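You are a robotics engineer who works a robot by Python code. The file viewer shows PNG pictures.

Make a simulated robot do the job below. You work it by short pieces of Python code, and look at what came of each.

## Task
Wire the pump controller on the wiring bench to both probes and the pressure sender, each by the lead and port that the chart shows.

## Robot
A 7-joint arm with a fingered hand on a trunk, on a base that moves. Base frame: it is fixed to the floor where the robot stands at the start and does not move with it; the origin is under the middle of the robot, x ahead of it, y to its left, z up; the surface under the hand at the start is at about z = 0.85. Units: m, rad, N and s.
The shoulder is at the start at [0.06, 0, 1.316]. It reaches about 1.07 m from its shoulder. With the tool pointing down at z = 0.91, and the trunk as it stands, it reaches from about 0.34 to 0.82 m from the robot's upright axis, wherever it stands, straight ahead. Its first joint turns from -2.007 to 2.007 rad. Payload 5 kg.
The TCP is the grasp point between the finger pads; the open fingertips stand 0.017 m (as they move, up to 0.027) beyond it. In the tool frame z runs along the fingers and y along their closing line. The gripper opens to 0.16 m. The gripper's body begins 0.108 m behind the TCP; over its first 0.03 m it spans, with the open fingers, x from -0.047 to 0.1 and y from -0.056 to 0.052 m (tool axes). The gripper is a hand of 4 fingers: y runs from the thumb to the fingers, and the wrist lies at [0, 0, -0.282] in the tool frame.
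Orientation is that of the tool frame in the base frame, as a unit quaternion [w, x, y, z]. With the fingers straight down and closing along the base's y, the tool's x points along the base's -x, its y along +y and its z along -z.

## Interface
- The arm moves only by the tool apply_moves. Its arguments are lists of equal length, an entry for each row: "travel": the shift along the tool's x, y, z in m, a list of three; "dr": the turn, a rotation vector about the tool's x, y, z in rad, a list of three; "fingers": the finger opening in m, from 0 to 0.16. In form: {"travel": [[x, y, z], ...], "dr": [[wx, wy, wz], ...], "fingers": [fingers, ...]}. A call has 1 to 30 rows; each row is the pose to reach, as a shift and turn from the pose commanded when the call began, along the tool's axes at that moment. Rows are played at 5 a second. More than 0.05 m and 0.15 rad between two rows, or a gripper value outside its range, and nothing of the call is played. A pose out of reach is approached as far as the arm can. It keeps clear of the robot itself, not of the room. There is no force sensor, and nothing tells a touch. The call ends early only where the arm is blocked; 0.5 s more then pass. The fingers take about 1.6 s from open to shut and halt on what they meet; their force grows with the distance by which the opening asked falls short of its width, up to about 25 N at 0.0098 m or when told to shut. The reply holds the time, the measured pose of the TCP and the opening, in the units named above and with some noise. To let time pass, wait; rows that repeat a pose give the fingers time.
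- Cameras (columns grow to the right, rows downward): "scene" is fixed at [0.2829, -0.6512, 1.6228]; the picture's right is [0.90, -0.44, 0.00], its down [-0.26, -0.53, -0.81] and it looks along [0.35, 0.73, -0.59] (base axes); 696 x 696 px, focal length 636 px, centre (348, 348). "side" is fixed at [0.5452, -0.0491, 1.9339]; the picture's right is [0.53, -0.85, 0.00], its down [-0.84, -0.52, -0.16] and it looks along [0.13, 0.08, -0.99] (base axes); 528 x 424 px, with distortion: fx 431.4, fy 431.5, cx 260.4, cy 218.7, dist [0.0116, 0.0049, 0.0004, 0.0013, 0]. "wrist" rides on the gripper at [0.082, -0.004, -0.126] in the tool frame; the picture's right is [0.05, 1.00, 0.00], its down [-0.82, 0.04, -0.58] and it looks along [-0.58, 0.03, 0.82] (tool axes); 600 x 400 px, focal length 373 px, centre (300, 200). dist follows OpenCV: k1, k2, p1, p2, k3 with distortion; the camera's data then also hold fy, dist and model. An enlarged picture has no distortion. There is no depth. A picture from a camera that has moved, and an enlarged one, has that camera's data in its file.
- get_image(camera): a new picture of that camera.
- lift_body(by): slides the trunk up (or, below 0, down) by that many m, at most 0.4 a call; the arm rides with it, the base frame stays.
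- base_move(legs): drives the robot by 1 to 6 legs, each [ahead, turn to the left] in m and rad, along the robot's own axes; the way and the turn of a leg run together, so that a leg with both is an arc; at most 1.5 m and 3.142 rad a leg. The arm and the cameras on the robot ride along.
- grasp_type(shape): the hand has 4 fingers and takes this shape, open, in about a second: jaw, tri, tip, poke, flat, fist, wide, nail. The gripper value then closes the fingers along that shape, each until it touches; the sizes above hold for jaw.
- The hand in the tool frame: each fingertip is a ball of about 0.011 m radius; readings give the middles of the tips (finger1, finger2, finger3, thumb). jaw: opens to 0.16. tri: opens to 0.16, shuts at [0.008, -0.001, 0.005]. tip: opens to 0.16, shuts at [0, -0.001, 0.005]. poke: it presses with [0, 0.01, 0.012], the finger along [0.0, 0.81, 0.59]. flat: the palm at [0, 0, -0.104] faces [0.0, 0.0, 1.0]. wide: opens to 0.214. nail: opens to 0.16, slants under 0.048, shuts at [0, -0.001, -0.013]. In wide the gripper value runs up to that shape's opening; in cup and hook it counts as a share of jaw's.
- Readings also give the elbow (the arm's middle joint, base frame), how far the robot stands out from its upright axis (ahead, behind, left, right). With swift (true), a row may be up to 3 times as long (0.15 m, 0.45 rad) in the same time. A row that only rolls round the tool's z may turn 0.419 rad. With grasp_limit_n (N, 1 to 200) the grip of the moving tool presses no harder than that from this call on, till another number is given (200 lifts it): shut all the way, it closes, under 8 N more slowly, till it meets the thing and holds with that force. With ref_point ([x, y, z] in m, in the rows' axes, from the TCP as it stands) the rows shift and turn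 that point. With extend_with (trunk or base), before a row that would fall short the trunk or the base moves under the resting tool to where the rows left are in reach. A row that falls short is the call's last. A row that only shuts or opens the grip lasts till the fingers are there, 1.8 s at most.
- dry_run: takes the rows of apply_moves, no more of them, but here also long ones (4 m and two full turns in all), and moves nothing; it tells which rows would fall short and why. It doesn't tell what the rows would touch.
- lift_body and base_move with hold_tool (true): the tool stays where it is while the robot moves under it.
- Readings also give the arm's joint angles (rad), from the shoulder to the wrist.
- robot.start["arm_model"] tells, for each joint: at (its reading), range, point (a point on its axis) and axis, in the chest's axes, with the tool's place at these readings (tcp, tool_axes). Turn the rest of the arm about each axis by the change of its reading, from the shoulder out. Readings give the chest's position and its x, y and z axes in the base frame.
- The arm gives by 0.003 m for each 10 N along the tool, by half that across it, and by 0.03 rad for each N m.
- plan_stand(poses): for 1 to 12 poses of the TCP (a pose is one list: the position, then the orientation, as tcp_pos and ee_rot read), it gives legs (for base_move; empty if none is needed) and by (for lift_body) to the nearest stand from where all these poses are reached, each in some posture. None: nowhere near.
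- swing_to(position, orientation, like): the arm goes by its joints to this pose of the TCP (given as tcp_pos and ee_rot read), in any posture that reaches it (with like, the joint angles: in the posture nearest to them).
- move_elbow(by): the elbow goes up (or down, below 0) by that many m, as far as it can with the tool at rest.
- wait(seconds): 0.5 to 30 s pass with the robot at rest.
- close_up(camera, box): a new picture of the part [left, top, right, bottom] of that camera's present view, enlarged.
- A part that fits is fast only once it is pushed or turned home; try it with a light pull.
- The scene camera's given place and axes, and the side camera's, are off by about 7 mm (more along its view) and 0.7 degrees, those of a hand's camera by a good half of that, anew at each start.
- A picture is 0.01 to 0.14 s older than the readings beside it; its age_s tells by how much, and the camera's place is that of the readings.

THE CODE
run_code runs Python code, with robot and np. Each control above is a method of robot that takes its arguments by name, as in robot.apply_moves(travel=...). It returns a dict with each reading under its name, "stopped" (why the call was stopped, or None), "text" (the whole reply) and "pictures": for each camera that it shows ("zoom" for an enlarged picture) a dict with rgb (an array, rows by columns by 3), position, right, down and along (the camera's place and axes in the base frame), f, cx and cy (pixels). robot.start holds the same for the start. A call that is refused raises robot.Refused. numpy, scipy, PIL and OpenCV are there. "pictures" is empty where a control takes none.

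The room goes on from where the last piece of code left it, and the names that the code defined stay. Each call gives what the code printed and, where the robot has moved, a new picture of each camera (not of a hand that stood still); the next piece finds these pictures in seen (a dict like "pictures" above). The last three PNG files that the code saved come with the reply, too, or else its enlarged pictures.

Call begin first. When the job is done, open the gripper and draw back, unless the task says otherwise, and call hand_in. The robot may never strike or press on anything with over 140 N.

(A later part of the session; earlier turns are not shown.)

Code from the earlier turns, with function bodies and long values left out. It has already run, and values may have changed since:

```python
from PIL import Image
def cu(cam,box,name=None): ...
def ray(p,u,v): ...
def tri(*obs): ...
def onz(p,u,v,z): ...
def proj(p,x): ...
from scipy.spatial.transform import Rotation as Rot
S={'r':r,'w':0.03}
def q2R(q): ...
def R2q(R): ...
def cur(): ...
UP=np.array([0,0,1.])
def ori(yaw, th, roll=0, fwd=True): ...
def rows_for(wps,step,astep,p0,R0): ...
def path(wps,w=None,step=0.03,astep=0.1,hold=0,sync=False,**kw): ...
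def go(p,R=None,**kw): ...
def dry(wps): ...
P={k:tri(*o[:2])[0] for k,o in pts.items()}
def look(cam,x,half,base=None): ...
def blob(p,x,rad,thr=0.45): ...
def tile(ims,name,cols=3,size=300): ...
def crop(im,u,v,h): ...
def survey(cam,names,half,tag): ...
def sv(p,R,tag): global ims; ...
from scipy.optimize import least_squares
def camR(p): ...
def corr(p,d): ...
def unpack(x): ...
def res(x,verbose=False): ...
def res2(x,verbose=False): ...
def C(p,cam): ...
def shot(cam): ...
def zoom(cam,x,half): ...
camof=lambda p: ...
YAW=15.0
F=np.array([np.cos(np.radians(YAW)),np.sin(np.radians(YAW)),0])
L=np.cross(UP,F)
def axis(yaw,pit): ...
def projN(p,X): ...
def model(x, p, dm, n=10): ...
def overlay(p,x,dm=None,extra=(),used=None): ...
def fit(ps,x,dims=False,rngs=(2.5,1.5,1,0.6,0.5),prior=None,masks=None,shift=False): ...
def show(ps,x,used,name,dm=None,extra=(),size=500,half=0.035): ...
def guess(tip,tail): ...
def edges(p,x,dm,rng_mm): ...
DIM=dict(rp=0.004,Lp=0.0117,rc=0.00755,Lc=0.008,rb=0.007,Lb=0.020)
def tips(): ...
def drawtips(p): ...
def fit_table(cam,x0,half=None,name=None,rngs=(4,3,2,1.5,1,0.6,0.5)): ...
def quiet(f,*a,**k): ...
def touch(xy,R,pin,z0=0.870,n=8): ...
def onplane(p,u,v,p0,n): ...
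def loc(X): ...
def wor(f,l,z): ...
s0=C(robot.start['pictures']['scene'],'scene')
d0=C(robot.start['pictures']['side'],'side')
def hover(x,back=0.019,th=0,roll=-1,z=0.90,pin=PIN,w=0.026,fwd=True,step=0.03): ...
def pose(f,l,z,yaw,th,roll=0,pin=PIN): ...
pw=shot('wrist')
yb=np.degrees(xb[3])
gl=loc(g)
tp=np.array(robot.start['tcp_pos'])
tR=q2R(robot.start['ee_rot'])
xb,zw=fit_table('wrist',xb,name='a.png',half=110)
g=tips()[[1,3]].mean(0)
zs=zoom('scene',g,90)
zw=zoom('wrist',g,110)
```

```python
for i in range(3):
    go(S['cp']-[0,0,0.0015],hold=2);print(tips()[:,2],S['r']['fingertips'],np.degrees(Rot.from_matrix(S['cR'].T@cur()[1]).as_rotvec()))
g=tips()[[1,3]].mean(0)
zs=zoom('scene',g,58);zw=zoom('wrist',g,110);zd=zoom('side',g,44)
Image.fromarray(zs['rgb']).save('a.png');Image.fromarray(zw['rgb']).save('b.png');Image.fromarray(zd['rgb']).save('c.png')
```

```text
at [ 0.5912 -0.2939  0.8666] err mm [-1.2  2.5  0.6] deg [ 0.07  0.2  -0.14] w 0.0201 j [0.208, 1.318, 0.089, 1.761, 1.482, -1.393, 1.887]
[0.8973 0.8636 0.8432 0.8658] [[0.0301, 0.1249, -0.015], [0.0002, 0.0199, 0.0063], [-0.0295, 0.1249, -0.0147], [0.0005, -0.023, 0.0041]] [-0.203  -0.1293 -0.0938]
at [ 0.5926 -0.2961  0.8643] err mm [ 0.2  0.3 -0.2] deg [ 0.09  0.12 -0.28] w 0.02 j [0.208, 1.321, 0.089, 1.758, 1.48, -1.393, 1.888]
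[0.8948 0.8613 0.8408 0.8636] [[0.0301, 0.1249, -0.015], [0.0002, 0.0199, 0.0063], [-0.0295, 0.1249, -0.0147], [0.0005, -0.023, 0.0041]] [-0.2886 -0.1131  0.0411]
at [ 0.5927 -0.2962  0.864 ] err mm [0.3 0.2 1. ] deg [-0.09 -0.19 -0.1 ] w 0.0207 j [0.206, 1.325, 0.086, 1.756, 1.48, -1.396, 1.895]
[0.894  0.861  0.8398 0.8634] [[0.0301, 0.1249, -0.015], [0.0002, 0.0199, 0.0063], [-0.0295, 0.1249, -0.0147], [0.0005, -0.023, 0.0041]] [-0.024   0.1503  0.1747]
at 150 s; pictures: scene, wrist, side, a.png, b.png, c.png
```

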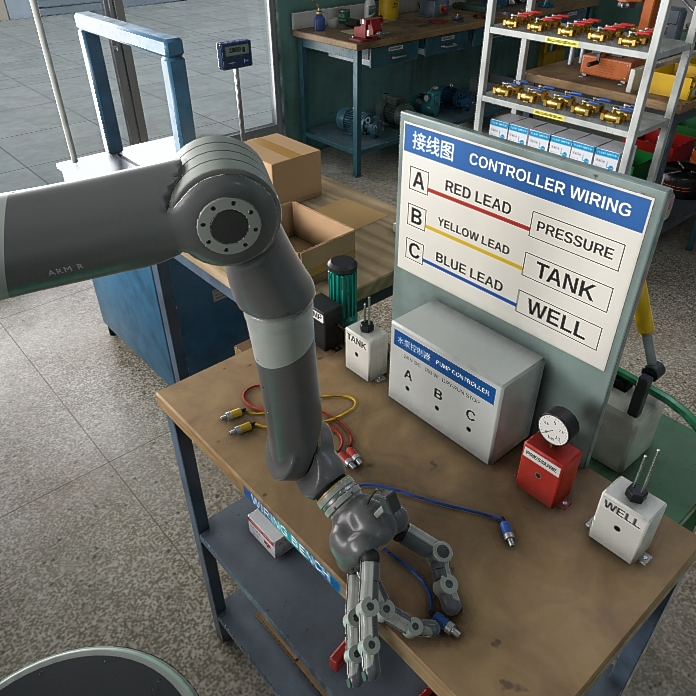

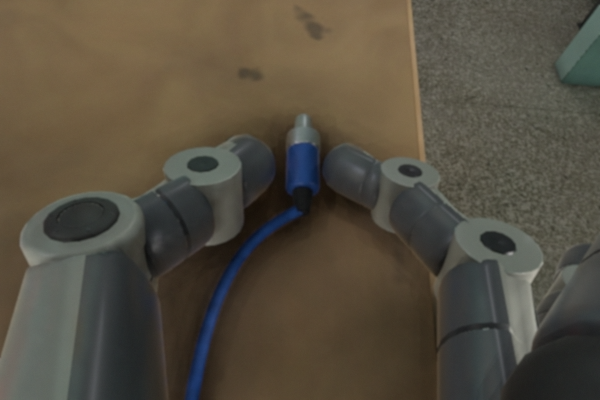

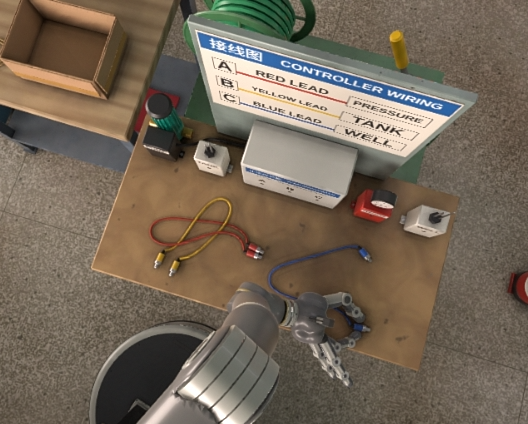

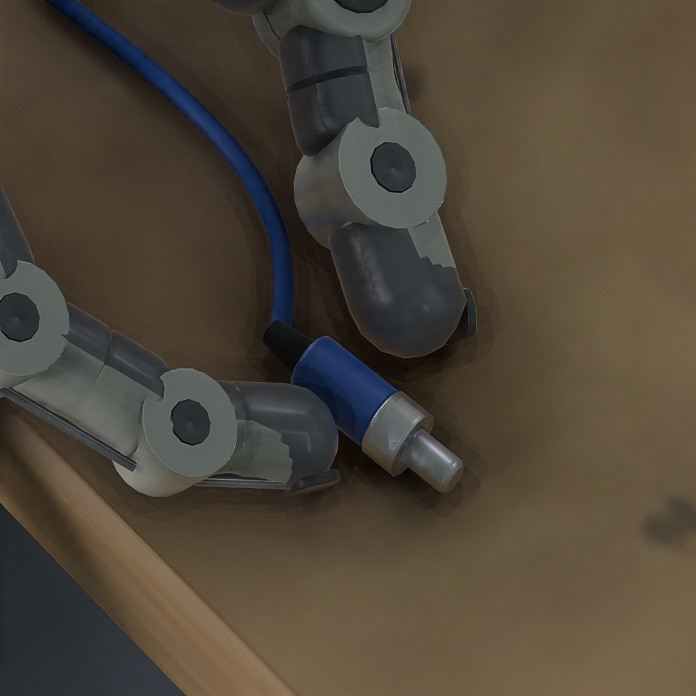

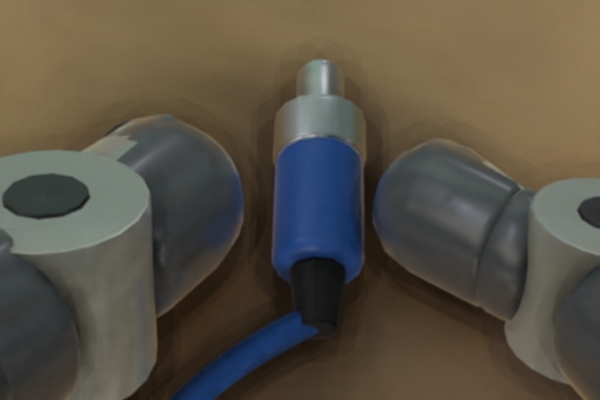

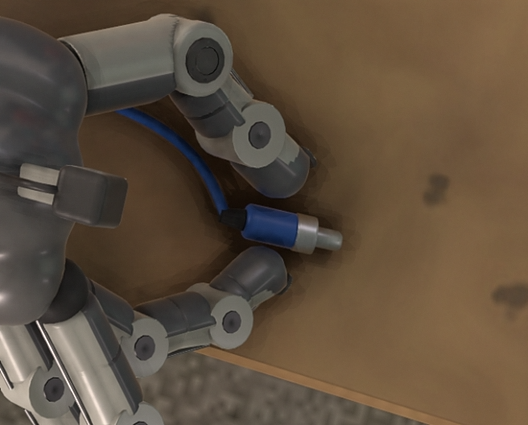

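```python
a=axis(xb[3],0);side=np.cross(UP,a);c0=S['cp'].copy()
path([(c0+[0,0,0.003],S['cR']),(c0+[0,0,0.003]-0.0025*a-0.001*side,S['cR']),(c0+[0,0,-0.001]-0.0025*a-0.001*side,S['cR'])],step=0.002,hold=2);print(tips()[:,2])
go(S['cp'],w=0.0,grasp_limit_n=5,hold=1);print(S['r']['fingertips'],tips()[:,2])
g=tips()[[1,3]].mean(0)
zs=zoom('scene',g,58);zw=zoom('wrist',g,110)
go(S['cp']+[0,0,0.02],step=0.004,hold=3);print(S['r']['fingertips'])
g=tips()[[1,3]].mean(0)
zs2=zoom('scene',g,58);zw2=zoom('wrist',g,110)
tile([zs['rgb'],zs2['rgb']],'a.png',2,600);tile([zw['rgb'],zw2['rgb']],'b.png',2,600)
```

```text
at [ 0.5912 -0.2936  0.8642] err mm [0.6 0.7 2.2] deg [-0.06 -0.14 -0.04] w 0.021 j [0.211, 1.323, 0.096, 1.763, 1.482, -1.407, 1.899]
[0.8943 0.8612 0.8401 0.8636]
at [ 0.5915 -0.2927  0.8651] err mm [0.9 1.6 3.1] deg [-0.09 -0.19 -0.1 ] w 0.007 j [0.209, 1.321, 0.096, 1.763, 1.478, -1.408, 1.901]
[[0.0301, 0.1249, -0.015], [0.0, 0.0153, 0.0073], [-0.0295, 0.1249, -0.0147], [0.0007, -0.0191, 0.0048]] [0.8951 0.8616 0.8409 0.8643]
at [ 0.589  -0.2919  0.8808] err mm [-1.6  2.4 -1.2] deg [ 0.04  0.15 -0.2 ] w 0.0094 j [0.209, 1.276, 0.098, 1.801, 1.491, -1.4, 1.885]
[[0.0293, 0.1108, -0.0038], [0.0002, 0.0137, 0.0054], [-0.0306, 0.1109, -0.0032], [0.0001, -0.0183, 0.0045]]
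at 154 s; pictures: scene, wrist, side, a.png, b.png
```

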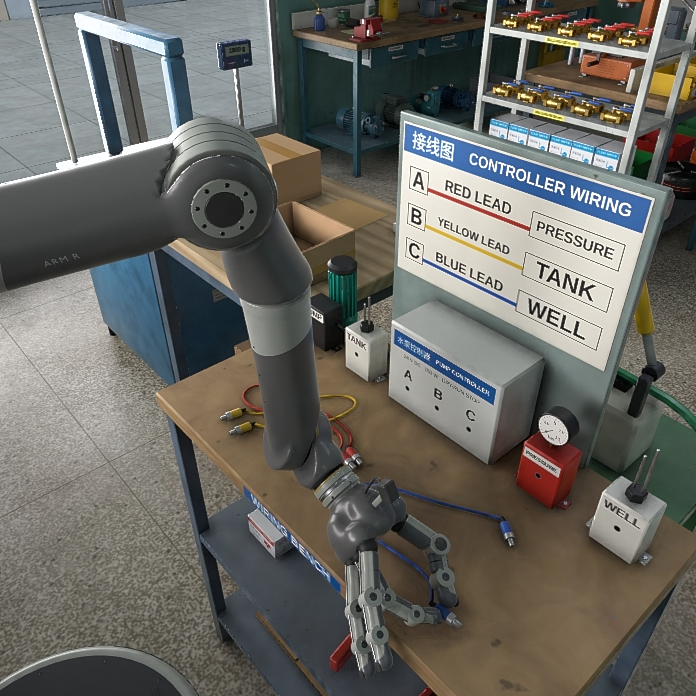

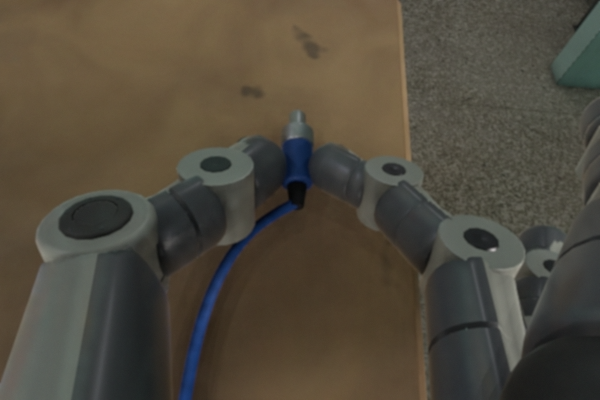

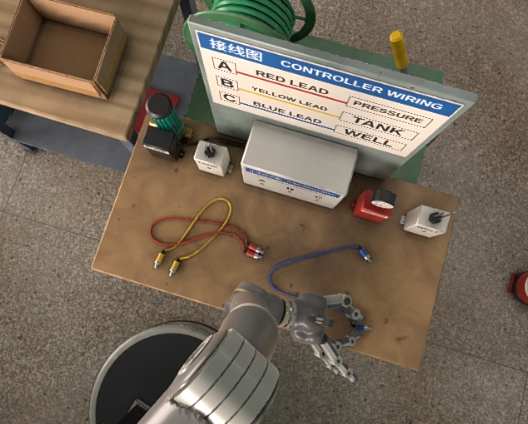

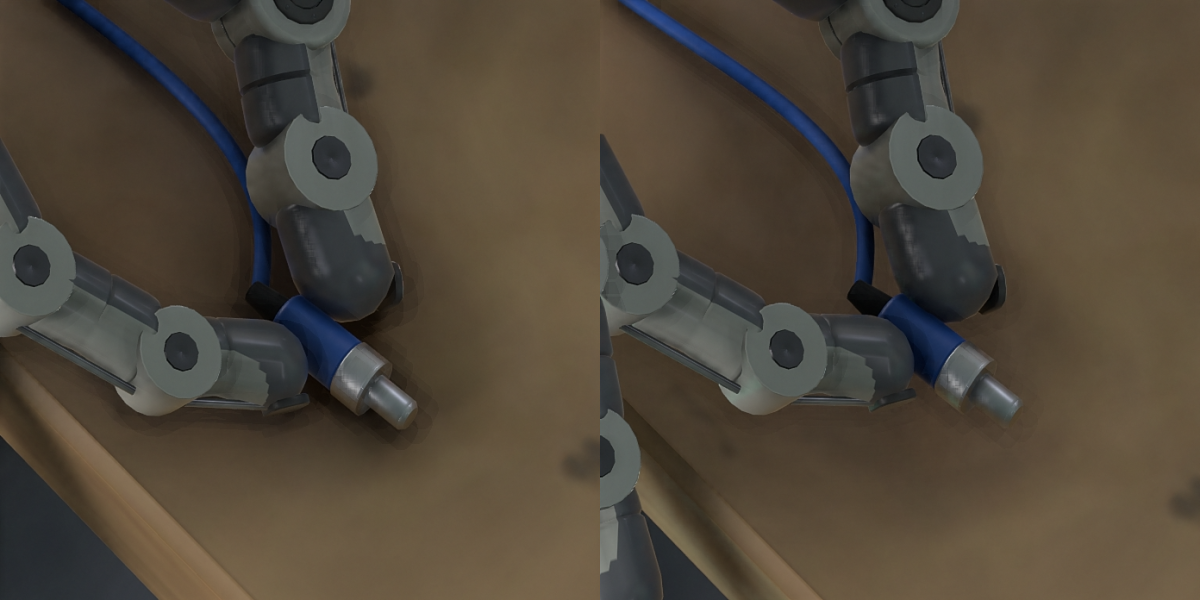

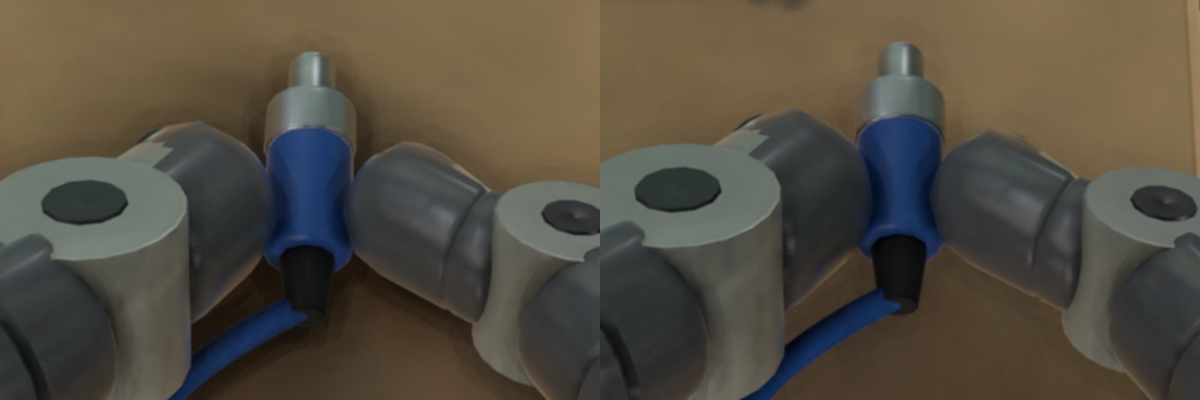

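```python
gl=loc(tips()[[1,3]].mean(0))
go(S['cp']+[0,0,0.03],step=0.008)
path([pose(-0.2,-0.29,0.912,-40,65,3),pose(-0.10,-0.336,0.907,15,65,3)],step=0.012,astep=0.05,hold=2)
print(S['r']['fingertips'])
g=tips()[[1,3]].mean(0)
zs=zoom('scene',g,58);zw=zoom('wrist',g,110);zd=zoom('side',g,44)
Image.fromarray(zs['rgb']).save('a.png');Image.fromarray(zw['rgb']).save('b.png');Image.fromarray(zd['rgb']).save('c.png')
```

```text
at [ 0.5901 -0.2935  0.9111] err mm [-0.5  0.8 -0.9] deg [ 0.18  0.25 -0.25] w 0.0094 j [0.222, 1.21, 0.11, 1.855, 1.496, -1.4, 1.866]
at [ 0.7699 -0.3463  0.9105] err mm [-0.5 -0.7 -0.1] deg [-0.16  0.07 -0.24] w 0.0094 j [0.6, 1.386, -0.183, 1.257, -0.792, -1.176, 2.423]
[[0.0293, 0.1108, -0.0038], [0.0002, 0.0137, 0.0054], [-0.0306, 0.1109, -0.0032], [0.0001, -0.0183, 0.0045]]
at 163 s; pictures: scene, wrist, side, a.png, b.png, c.png
```

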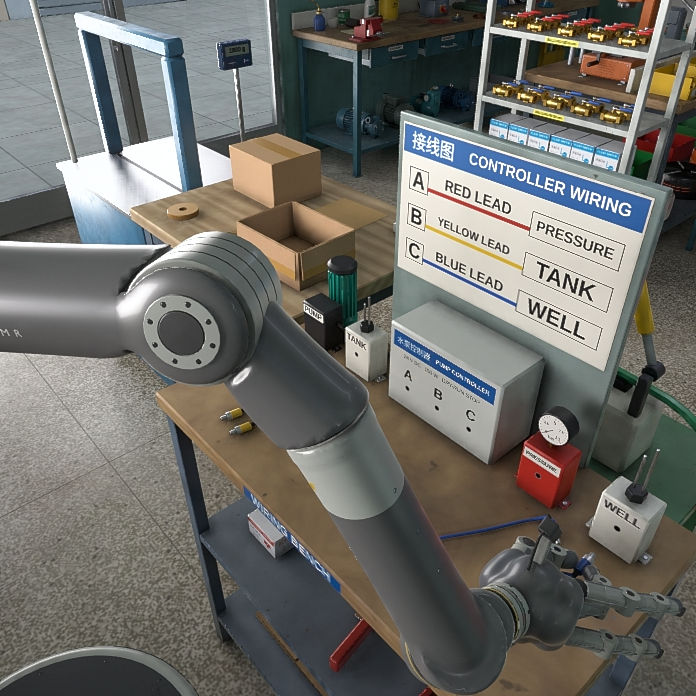

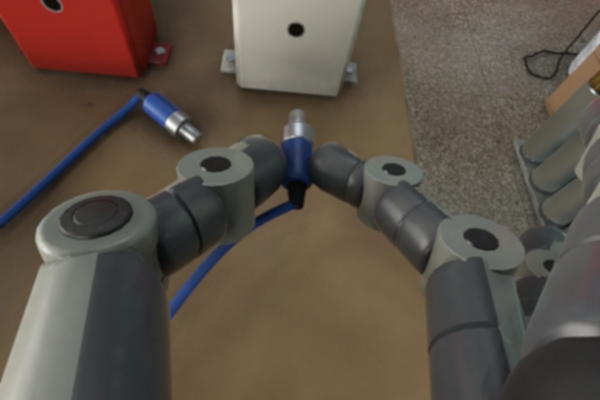

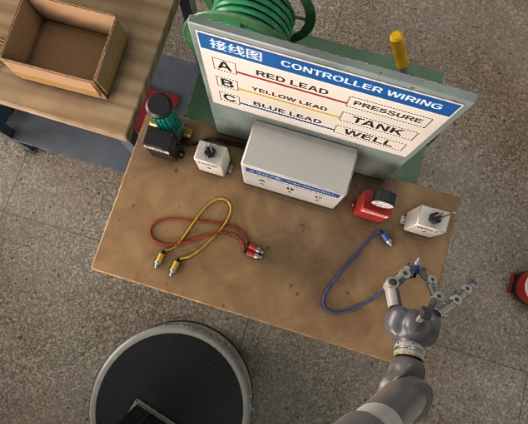

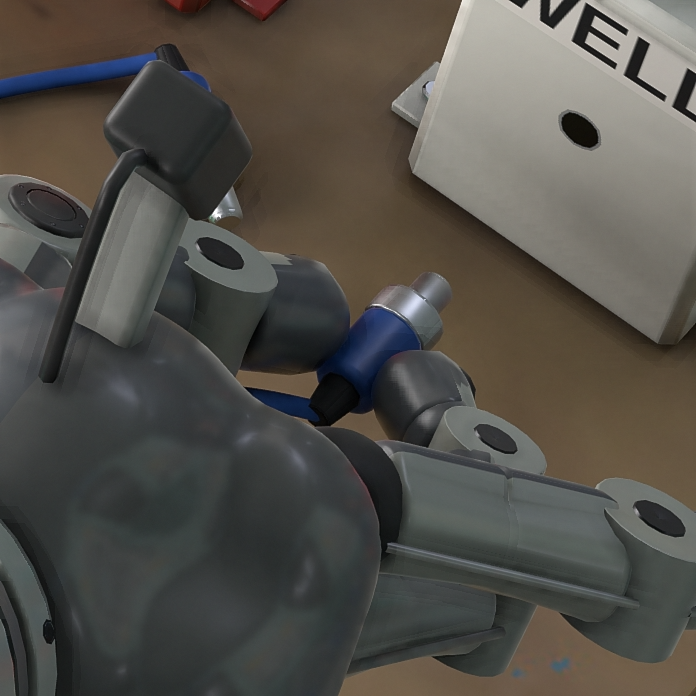

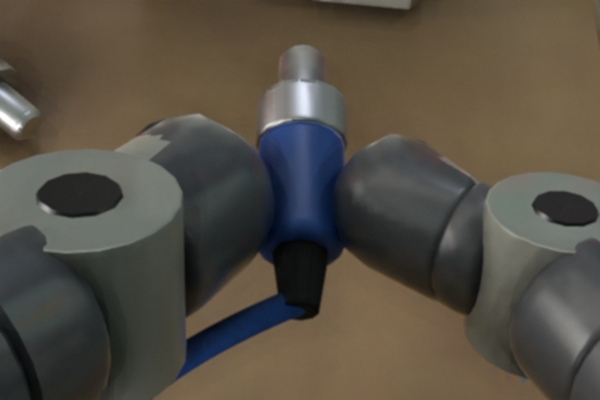

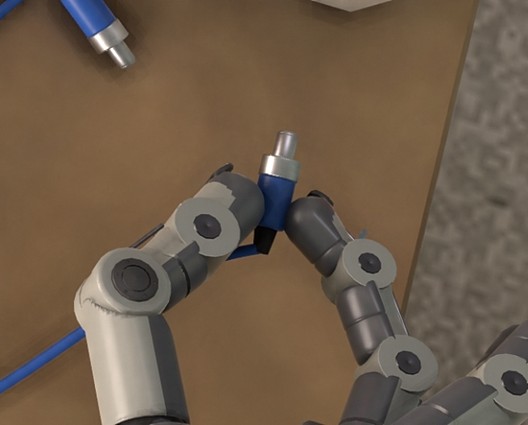

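```python
def anchor(p,X,rad=0.007):
    sc=p['f']/((X-p['position'])@p['along']);e=blob(p,X,rad*sc+0.0045*sc)
    if e is None: return p,None
    d=(np.array(e[0])+0.5*0-proj(p,X))/sc;sz=max(e[1])/sc*1000
    if np.linalg.norm(d)>0.005 or not 7<sz<11.5: return p,None
    q=dict(p);q['position']=p['position']-p['right']*d[0]-p['down']*d[1];return q,(d*1000).round(2)
INH={}
def inhand_guess():
    c=S['cp']+S['cR']@INH['c'];a=S['cR']@INH['a'];return np.r_[c,np.arctan2(a[1],a[0]),np.arcsin(a[2])]
def set_inh(x):
    INH['c']=S['cR'].T@(x[:3]-S['cp']);INH['a']=S['cR'].T@axis(*x[3:])
def measure(port,cams=('wrist','scene','side'),x0=None,name='a.png',rngs=(3,2,1.5,1,0.6,0.5),anch=True,half=0.04):
    x0=inhand_guess() if x0 is None else x0;ps=[]
    mid=(x0[:3]-0.015*axis(*x0[3:])+P[port])/2 if np.linalg.norm(x0[:3]-P[port])<0.06 else x0[:3]
    for c in cams:
        p=zoom(c,mid,{'wrist':130,'scene':58,'side':44}[c])
        if anch and c=='wrist':
            p,d=anchor(p,P[port]);print(c,'anchor',d)
        elif anch: print(c,'resid',anchor(p,P[port])[1])
        ps.append(p)
    x,_,used=fit(ps,x0,rngs=rngs)
    a=axis(*x[3:]);tip=x[:3]+0.012*a;d=tip-P[port]
    print('tip f,l,z mm',np.round([d@F*1000,d@L*1000,d[2]*1000],2),'yaw',round(np.degrees(x[3])-YAW,1),'pitch',round(np.degrees(x[4]),1),'used',[round(float(u.mean()),2) for u in used])
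    show(ps,x,used,name,extra=[P[port]],size=420,half=half);S['ps']=ps
    return x
path([pose(-0.06,-0.336,0.905,15,65,3)],step=0.01,hold=2)
g=tips()[[1,3]].mean(0)
x=measure('WELL',x0=np.r_[g+0.021*F-0.006*UP,np.radians(15),0.05],rngs=(4,4,3,2,1.5,1,0.6,0.5))
```

```text
at [ 0.809  -0.3339  0.907 ] err mm [-0.1  1.3 -1.6] deg [-0.16  0.07 -0.24] w 0.0094 j [0.56, 1.435, -0.176, 1.138, -0.815, -1.103, 2.468]
wrist anchor [-1.66  2.42]
scene resid [-0.02  0.06]
side resid [0.19 0.2 ]
tip f,l,z mm [-23.88  -1.53  -0.91] yaw 1.9 pitch -0.0 used [0.69, 0.61, 0.46]
at 164 s; pictures: scene, wrist, side, a.png
```

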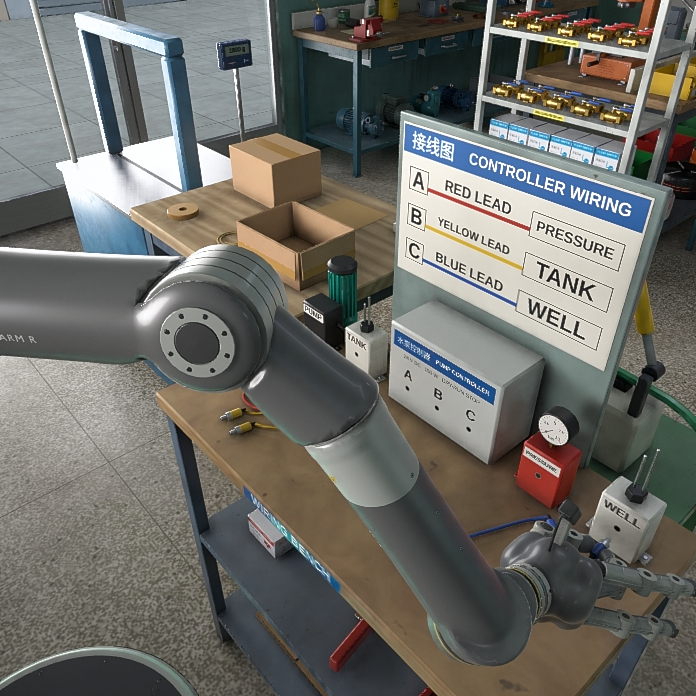

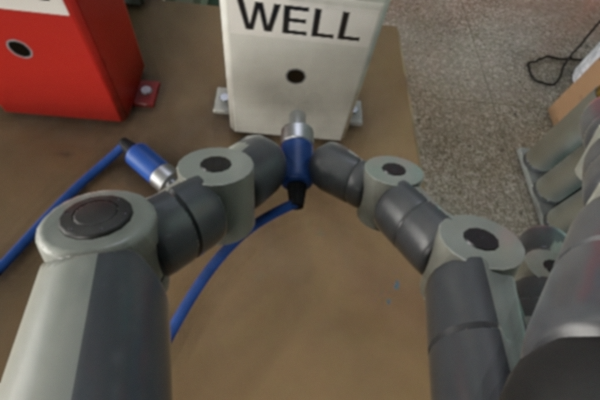

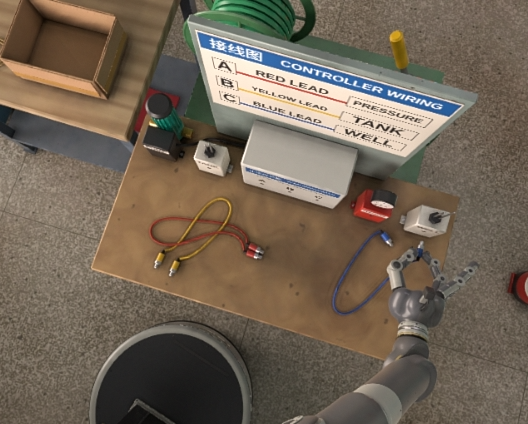

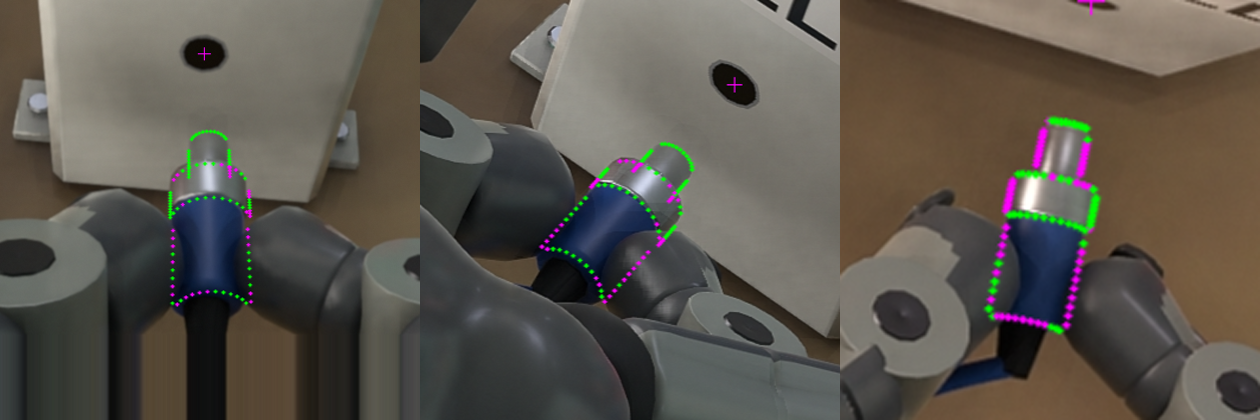

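```python
def align(x,port,f,rot=1.0,dl=0,dz=0,step=0.005):
    set_inh(x);a=axis(*x[3:]);tip=x[:3]+0.012*a
    ax=np.cross(a,F);dR=Rot.from_rotvec(ax*rot).as_matrix()
    tgt=P[port]+f*F+dl*L+dz*UP
    return go(tgt+dR@(S['cp']-tip),dR@S['cR'],step=step,astep=0.03,hold=3)
align(x,'WELL',-0.003)
x=measure('WELL',half=0.03)
```

```text
at [ 0.8275 -0.3252  0.9076] err mm [-1.   1.9 -1.8] deg [-0.05  0.15 -0.05] w 0.0094 j [0.532, 1.438, -0.168, 1.121, -0.789, -1.045, 2.456]
wrist anchor [-2.02  0.53]
scene resid [ 0.68 -0.11]
side resid [0.26 0.18]
tip f,l,z mm [-2.83  0.31  1.36] yaw 0.6 pitch 4.6 used [0.52, 0.47, 0.4]
at 166 s; pictures: scene, wrist, side, a.png
```

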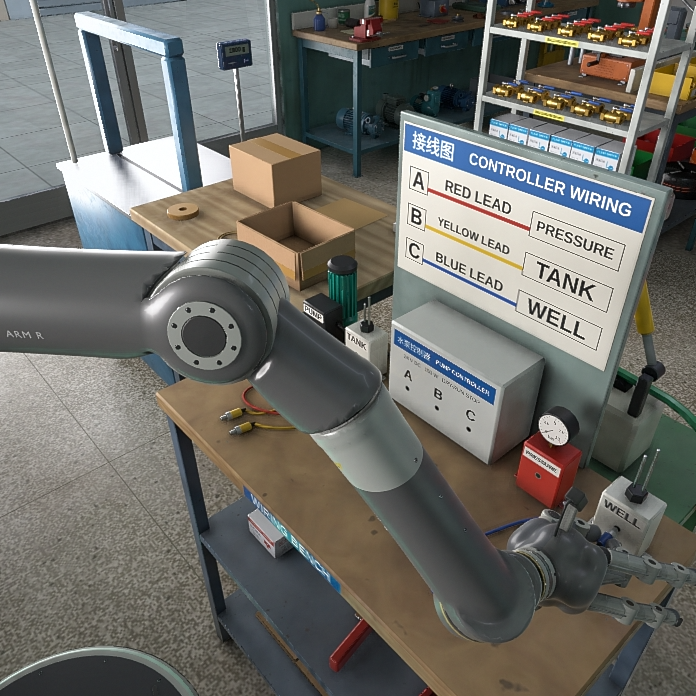

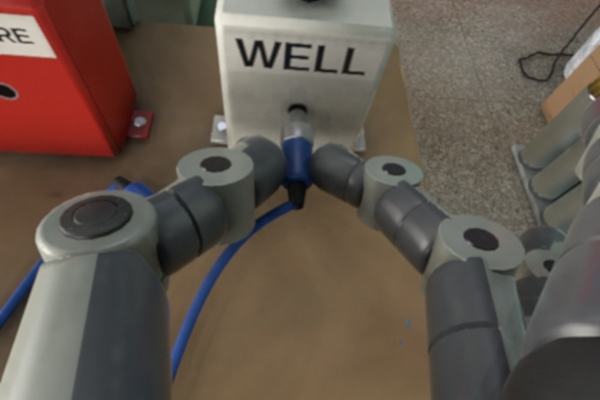

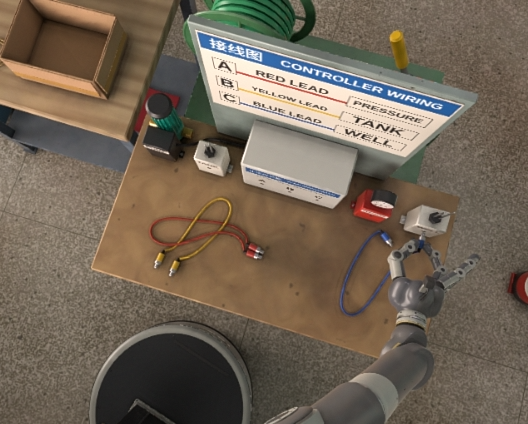

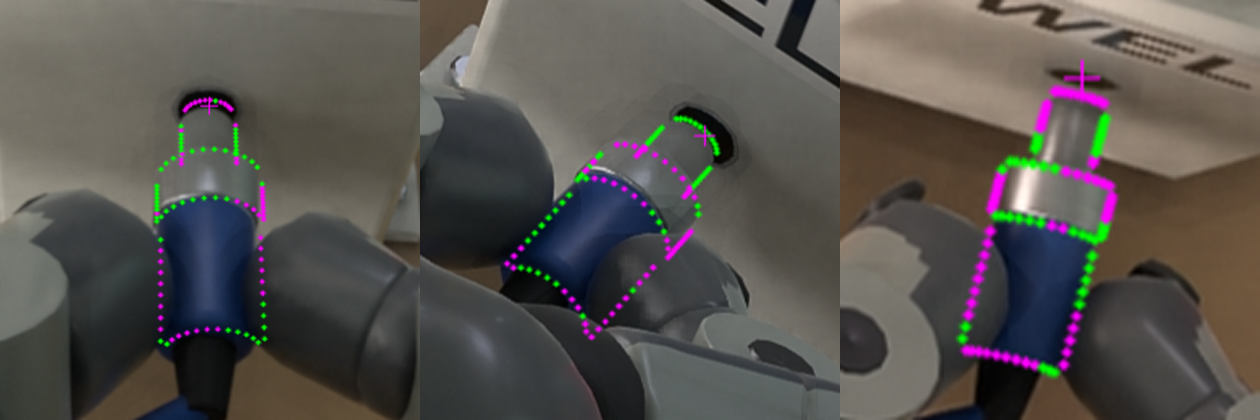

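```python
def shifted(p,s):
    q=dict(p);q['position']=p['position']-p['right']*s[0]-p['down']*s[1];return q
def fit2(ps,x,sig,rngs=(2,1.5,1,0.6,0.5),gripmask=True,prior=(0.01,0.01,0.01,0.3,0.3),s0=None):
    x=np.array(x,float);xp=x.copy();n=len(ps);sh=np.zeros((n,2)) if s0 is None else np.array(s0,float);sig=np.array(sig,float)
    for p in ps: edges(p,x,DIM,1)
    for rg in rngs:
        E=[edges(shifted(p,s),x,DIM,rg) for p,s in zip(ps,sh)]
        if gripmask:
            T=tips()[[1,3]];E2=[]
            for p,(q,nn,ok,sc,X,ids) in zip(ps,E):
                d=X-p['position'];dist=np.linalg.norm(d,axis=1);d/=dist[:,None]
                for t in T:
                    s_=d@(t-p['position']);perp=np.linalg.norm(p['position']+d*s_[:,None]-t,axis=1)
                    ok=ok&~((perp<0.0125)&(s_<dist+0.004))
                E2.append((q,nn,ok,sc,X,ids))
            E=E2
        def f(y):
            o=[];ss=y[5:].reshape(n,2)
            for p,s,(q,nn,ok,sc,_,_) in zip(ps,ss,E):
                uv=projN(shifted(p,s),model(y[:5],p,DIM)[0]);o+=list((((uv-q)*nn).sum(1)/sc)[ok]/0.15)
            return np.r_[o,(y[:5]-xp)/prior,(ss/sig[:,None]).ravel()*2]
        s=least_squares(f,np.r_[x,sh.ravel()],loss='cauchy',f_scale=max(1,rg*1.5),x_scale=[.001]*3+[.03]*2+[.001]*(2*n))
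        x=s.x[:5];sh=s.x[5:].reshape(n,2)
    qs=[shifted(p,s) for p,s in zip(ps,sh)];used=[]
    for p,(q,nn,ok,sc,_,_) in zip(qs,E):
        e=((projN(p,model(x,p,DIM)[0])-q)*nn).sum(1)/sc;used.append(ok&(abs(e)<0.3))
    return x,qs,used,sh
def report(x,port):
    a=axis(*x[3:]);d=x[:3]+0.012*a-P[port]
    print('tip f,l,z mm',np.round([d@F*1000,d@L*1000,d[2]*1000],2),'yaw',round(np.degrees(x[3])-YAW,1),'pitch',round(np.degrees(x[4]),1))
ps=S['ps']
for pit in (0,5):
    x0=inhand_guess();x0[4]=np.radians(pit)
    x,qs,used,sh=fit2(ps,x0,[0.003,0.00002,0.00002]);report(x,'WELL');print(sh*1000,[u.mean() for u in used])
show(qs,x,used,'a.png',extra=[P['WELL']],size=420,half=0.03)
c=x[:3]
tile([crop(p['rgb'],*proj(p,c),int(0.028*p['f']/((c-p['position'])@p['along']))) for p in qs],'b.png',3,420)
```

```text
tip f,l,z mm [-3.19  0.31  1.25] yaw 1.6 pitch 0.8
[[-0.3863  0.7084]
 [-0.002   0.0005]
 [ 0.0018 -0.0009]] [np.float64(0.5462962962962963), np.float64(0.5185185185185185), np.float64(0.46296296296296297)]
tip f,l,z mm [-3.14  0.29  1.23] yaw 1.3 pitch 1.0
[[-0.3959  0.7224]
 [-0.0026  0.0006]
 [ 0.0024 -0.0012]] [np.float64(0.5185185185185185), np.float64(0.5370370370370371), np.float64(0.5)]
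at 166 s; pictures: a.png, b.png
```

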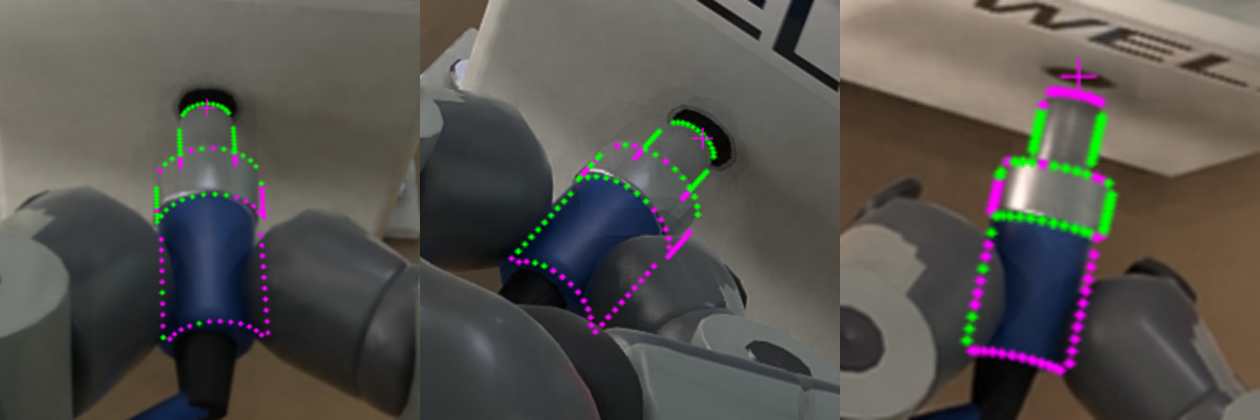

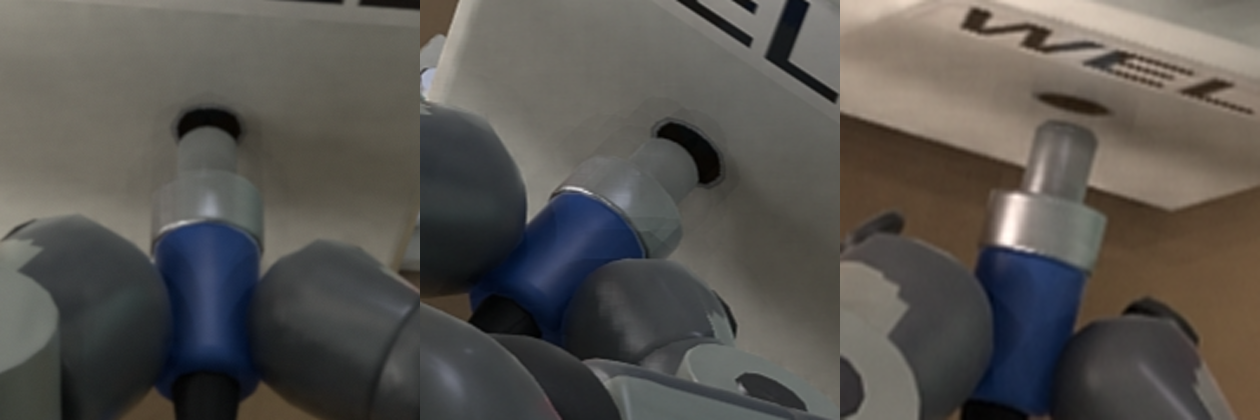

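```python
def measure(port,cams=('wrist','scene','side'),x0=None,name='a.png',rngs=(3,2,1.5,1,0.6,0.5),half=0.03):
    x0=inhand_guess() if x0 is None else x0;ps=[];sig=[]
    far=np.linalg.norm(x0[:3]-P[port])
    mid=x0[:3]-0.006*axis(*x0[3:]) if (far<0.025 or far>0.06) else (x0[:3]-0.02*axis(*x0[3:])+P[port])/2
    for c in cams:
        p=zoom(c,mid,{'wrist':130,'scene':58,'side':44}[c]);s=0.00002
        if c=='wrist':
            s=0.003
            if far>0.02:
                p,d=anchor(p,P[port]);print(c,'anchor',d)
                if d is not None: s=0.0004
        ps.append(p);sig.append(s)
    x,qs,used,sh=fit2(ps,x0,sig,rngs=rngs);report(x,port);print('used',[round(float(u.mean()),2) for u in used],'shift',(sh[0]*1000).round(1))
    S['ps']=ps;S['qs']=qs;c=x[:3]-0.004*axis(*x[3:])
    hs=[int(half*p['f']/((c-p['position'])@p['along'])) for p in qs]
    tile([crop(p['rgb'],*proj(p,c),h) for p,h in zip(qs,hs)]+[crop(overlay(p,x,None,[P[port]],u),*proj(p,c),h) for p,u,h in zip(qs,used,hs)],name,len(qs),400)
    return x
align(x,'WELL',-0.002,rot=0.6,dz=0.0002,step=0.002)
go(S['cp']+0.006*F,step=0.001,hold=3);print(S['r']['fingertips'])
x=measure('WELL')
```

```text
at [ 0.8291 -0.3262  0.908 ] err mm [-0.6  0.3 -0.8] deg [-0.    0.18  0.15] w 0.0094 j [0.522, 1.431, -0.173, 1.127, -0.789, -1.026, 2.456]
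at [ 0.8335 -0.3224  0.9089] err mm [-2.   2.6  0.1] deg [-0.07  0.27  0.25] w 0.0089 j [0.506, 1.421, -0.188, 1.129, -0.78, -1.026, 2.471]
[[0.0301, 0.1037, 0.0003], [0.0002, 0.0122, 0.0061], [-0.0302, 0.1049, -0.0013], [0.0001, -0.0183, 0.0045]]
tip f,l,z mm [ 1.64  0.26 -0.78] yaw 0.3 pitch -7.1
used [0.44, 0.42, 0.31] shift [-2.7  1.3]
at 169 s; pictures: scene, wrist, side, a.png
```

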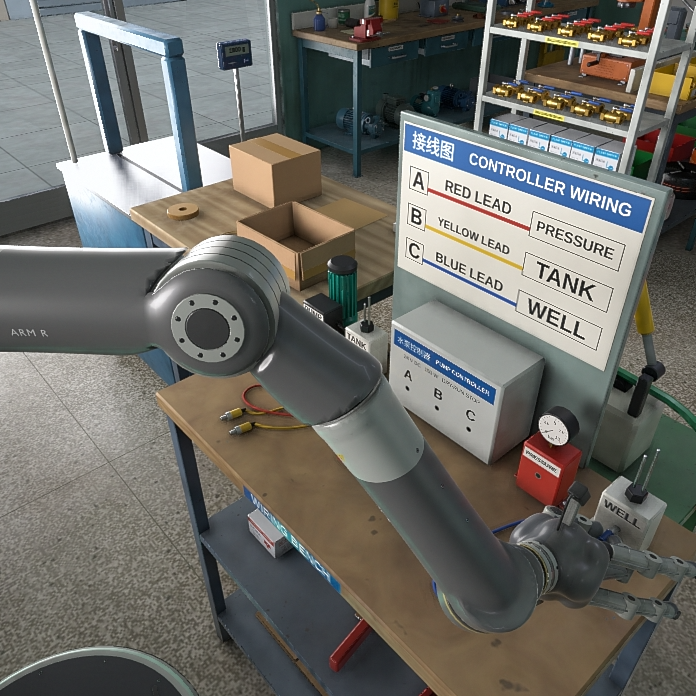

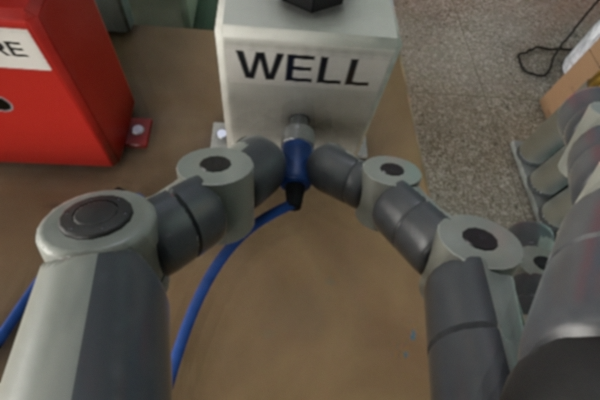

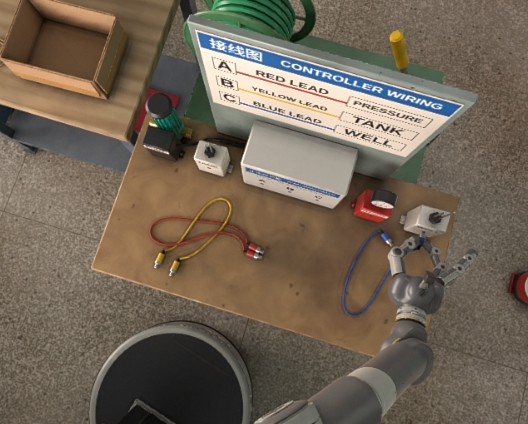

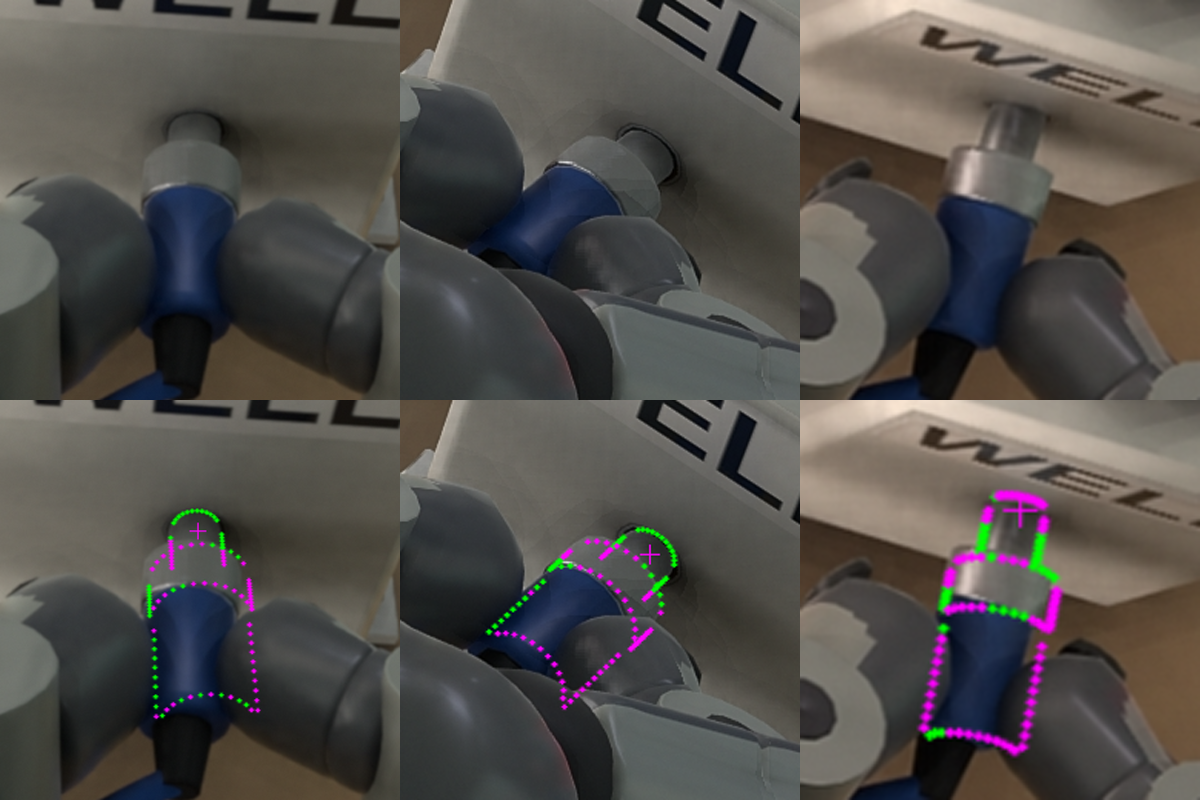

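```python
def views(port,name='a.png',cams=('wrist','scene','side'),half=0.033,back=0.018,ret=False):
    c=P[port]-back*F;ims=[];ps=[]
    for cam in cams:
        p=zoom(cam,c,{'wrist':150,'scene':58,'side':44}[cam]);ps.append(p)
        ims.append(crop(p['rgb'],*proj(p,c),int(half*p['f']/((c-p['position'])@p['along']))))
    S['ps']=ps
    if ret: return ims
    tile(ims,name,len(ims),420)
go(S['cp']-0.001*L,step=0.001,hold=1)
go(S['cp']+0.005*F,step=0.001,hold=3);print(S['r']['fingertips'],loc(cur()[0]),loc(S['cp']))
views('WELL')
```

```text
at [ 0.8347 -0.3236  0.9074] err mm [-1.   2.3 -1.4] deg [-0.07  0.27  0.25] w 0.0089 j [0.508, 1.426, -0.188, 1.122, -0.784, -1.026, 2.475]
at [ 0.838  -0.3235  0.9072] err mm [-2.6  1.1 -1.6] deg [-0.07  0.27  0.25] w 0.0093 j [0.504, 1.433, -0.19, 1.101, -0.791, -1.016, 2.487]
[[0.0303, 0.1001, 0.0016], [0.0002, 0.0113, 0.0048], [-0.0304, 0.0997, 0.0023], [0.0001, -0.0183, 0.0045]] [-0.032  -0.334   0.9072] [-0.0298 -0.3357  0.9088]
at 172 s; pictures: scene, wrist, side, a.png
```

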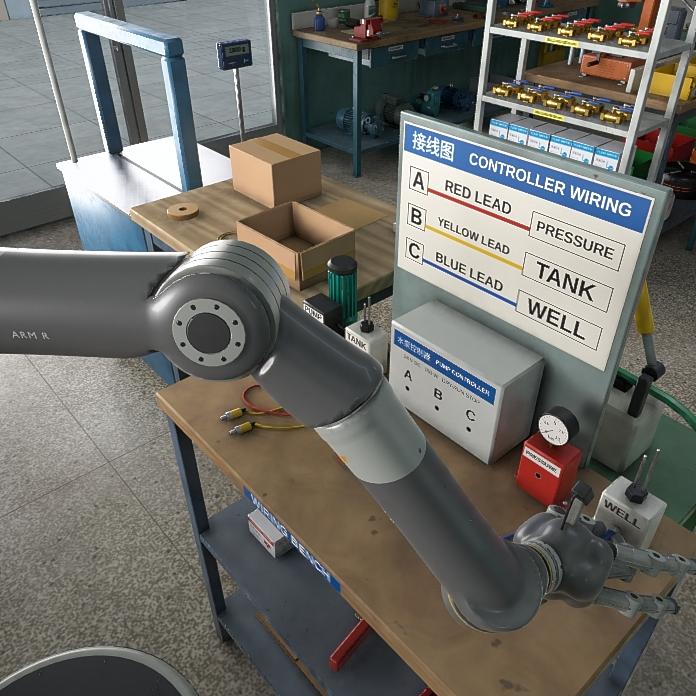

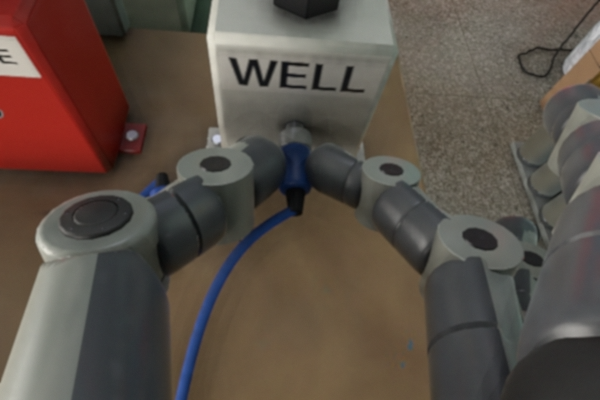

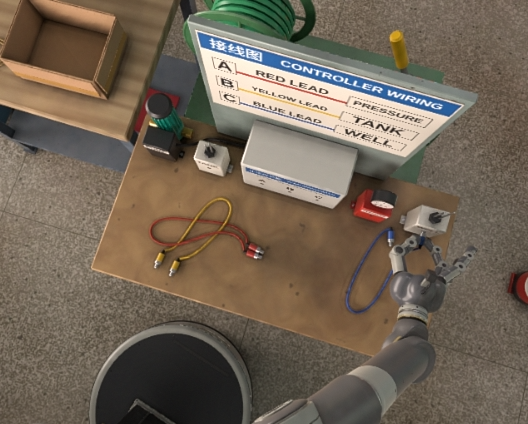

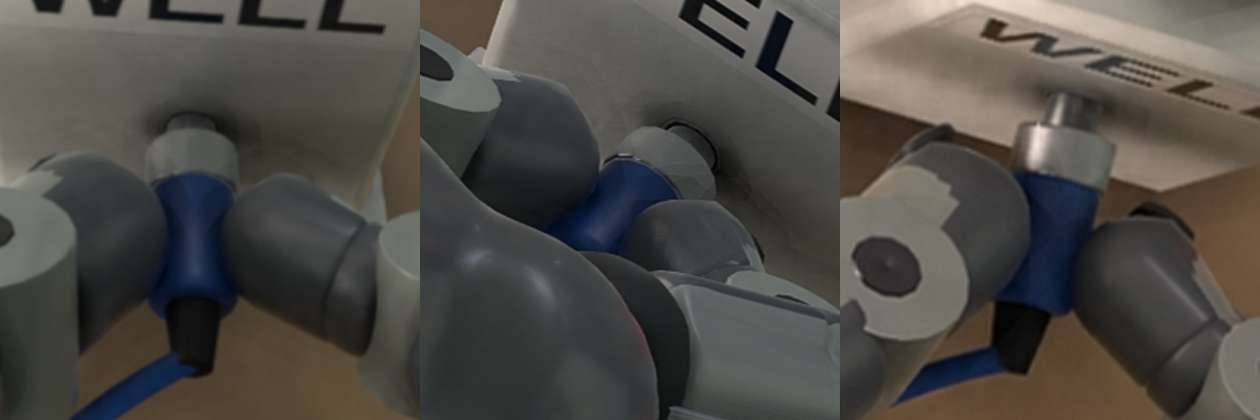

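```python
go(S['cp'],w=0.0,grasp_limit_n=12,hold=4);print(S['r']['fingertips'])
i1=views('WELL',ret=True)
go(S['cp']+0.004*F,step=0.001,hold=3);print(S['r']['fingertips'],loc(cur()[0]),loc(S['cp']))
i2=views('WELL',ret=True);tile(i1+i2,'a.png',3,420)
```

```text
at [ 0.8381 -0.3234  0.9072] err mm [-2.5  1.2 -1.6] deg [-0.07  0.27  0.25] w 0.0079 j [0.504, 1.433, -0.188, 1.101, -0.791, -1.016, 2.487]
[[0.0296, 0.0948, 0.0039], [0.0002, 0.0113, 0.0048], [-0.0296, 0.096, 0.0041], [-0.0006, -0.0174, 0.0039]]
at [ 0.8405 -0.3233  0.907 ] err mm [-3.9  0.3 -1.8] deg [-0.02  0.34  0.15] w 0.0079 j [0.501, 1.436, -0.19, 1.096, -0.794, -1.009, 2.491]
[[0.0296, 0.0948, 0.0039], [0.0002, 0.0113, 0.0048], [-0.0296, 0.096, 0.0041], [-0.0006, -0.0174, 0.0039]] [-0.0295 -0.3344  0.907 ] [-0.0258 -0.3357  0.9088]
at 175 s; pictures: scene, wrist, side, a.png
```

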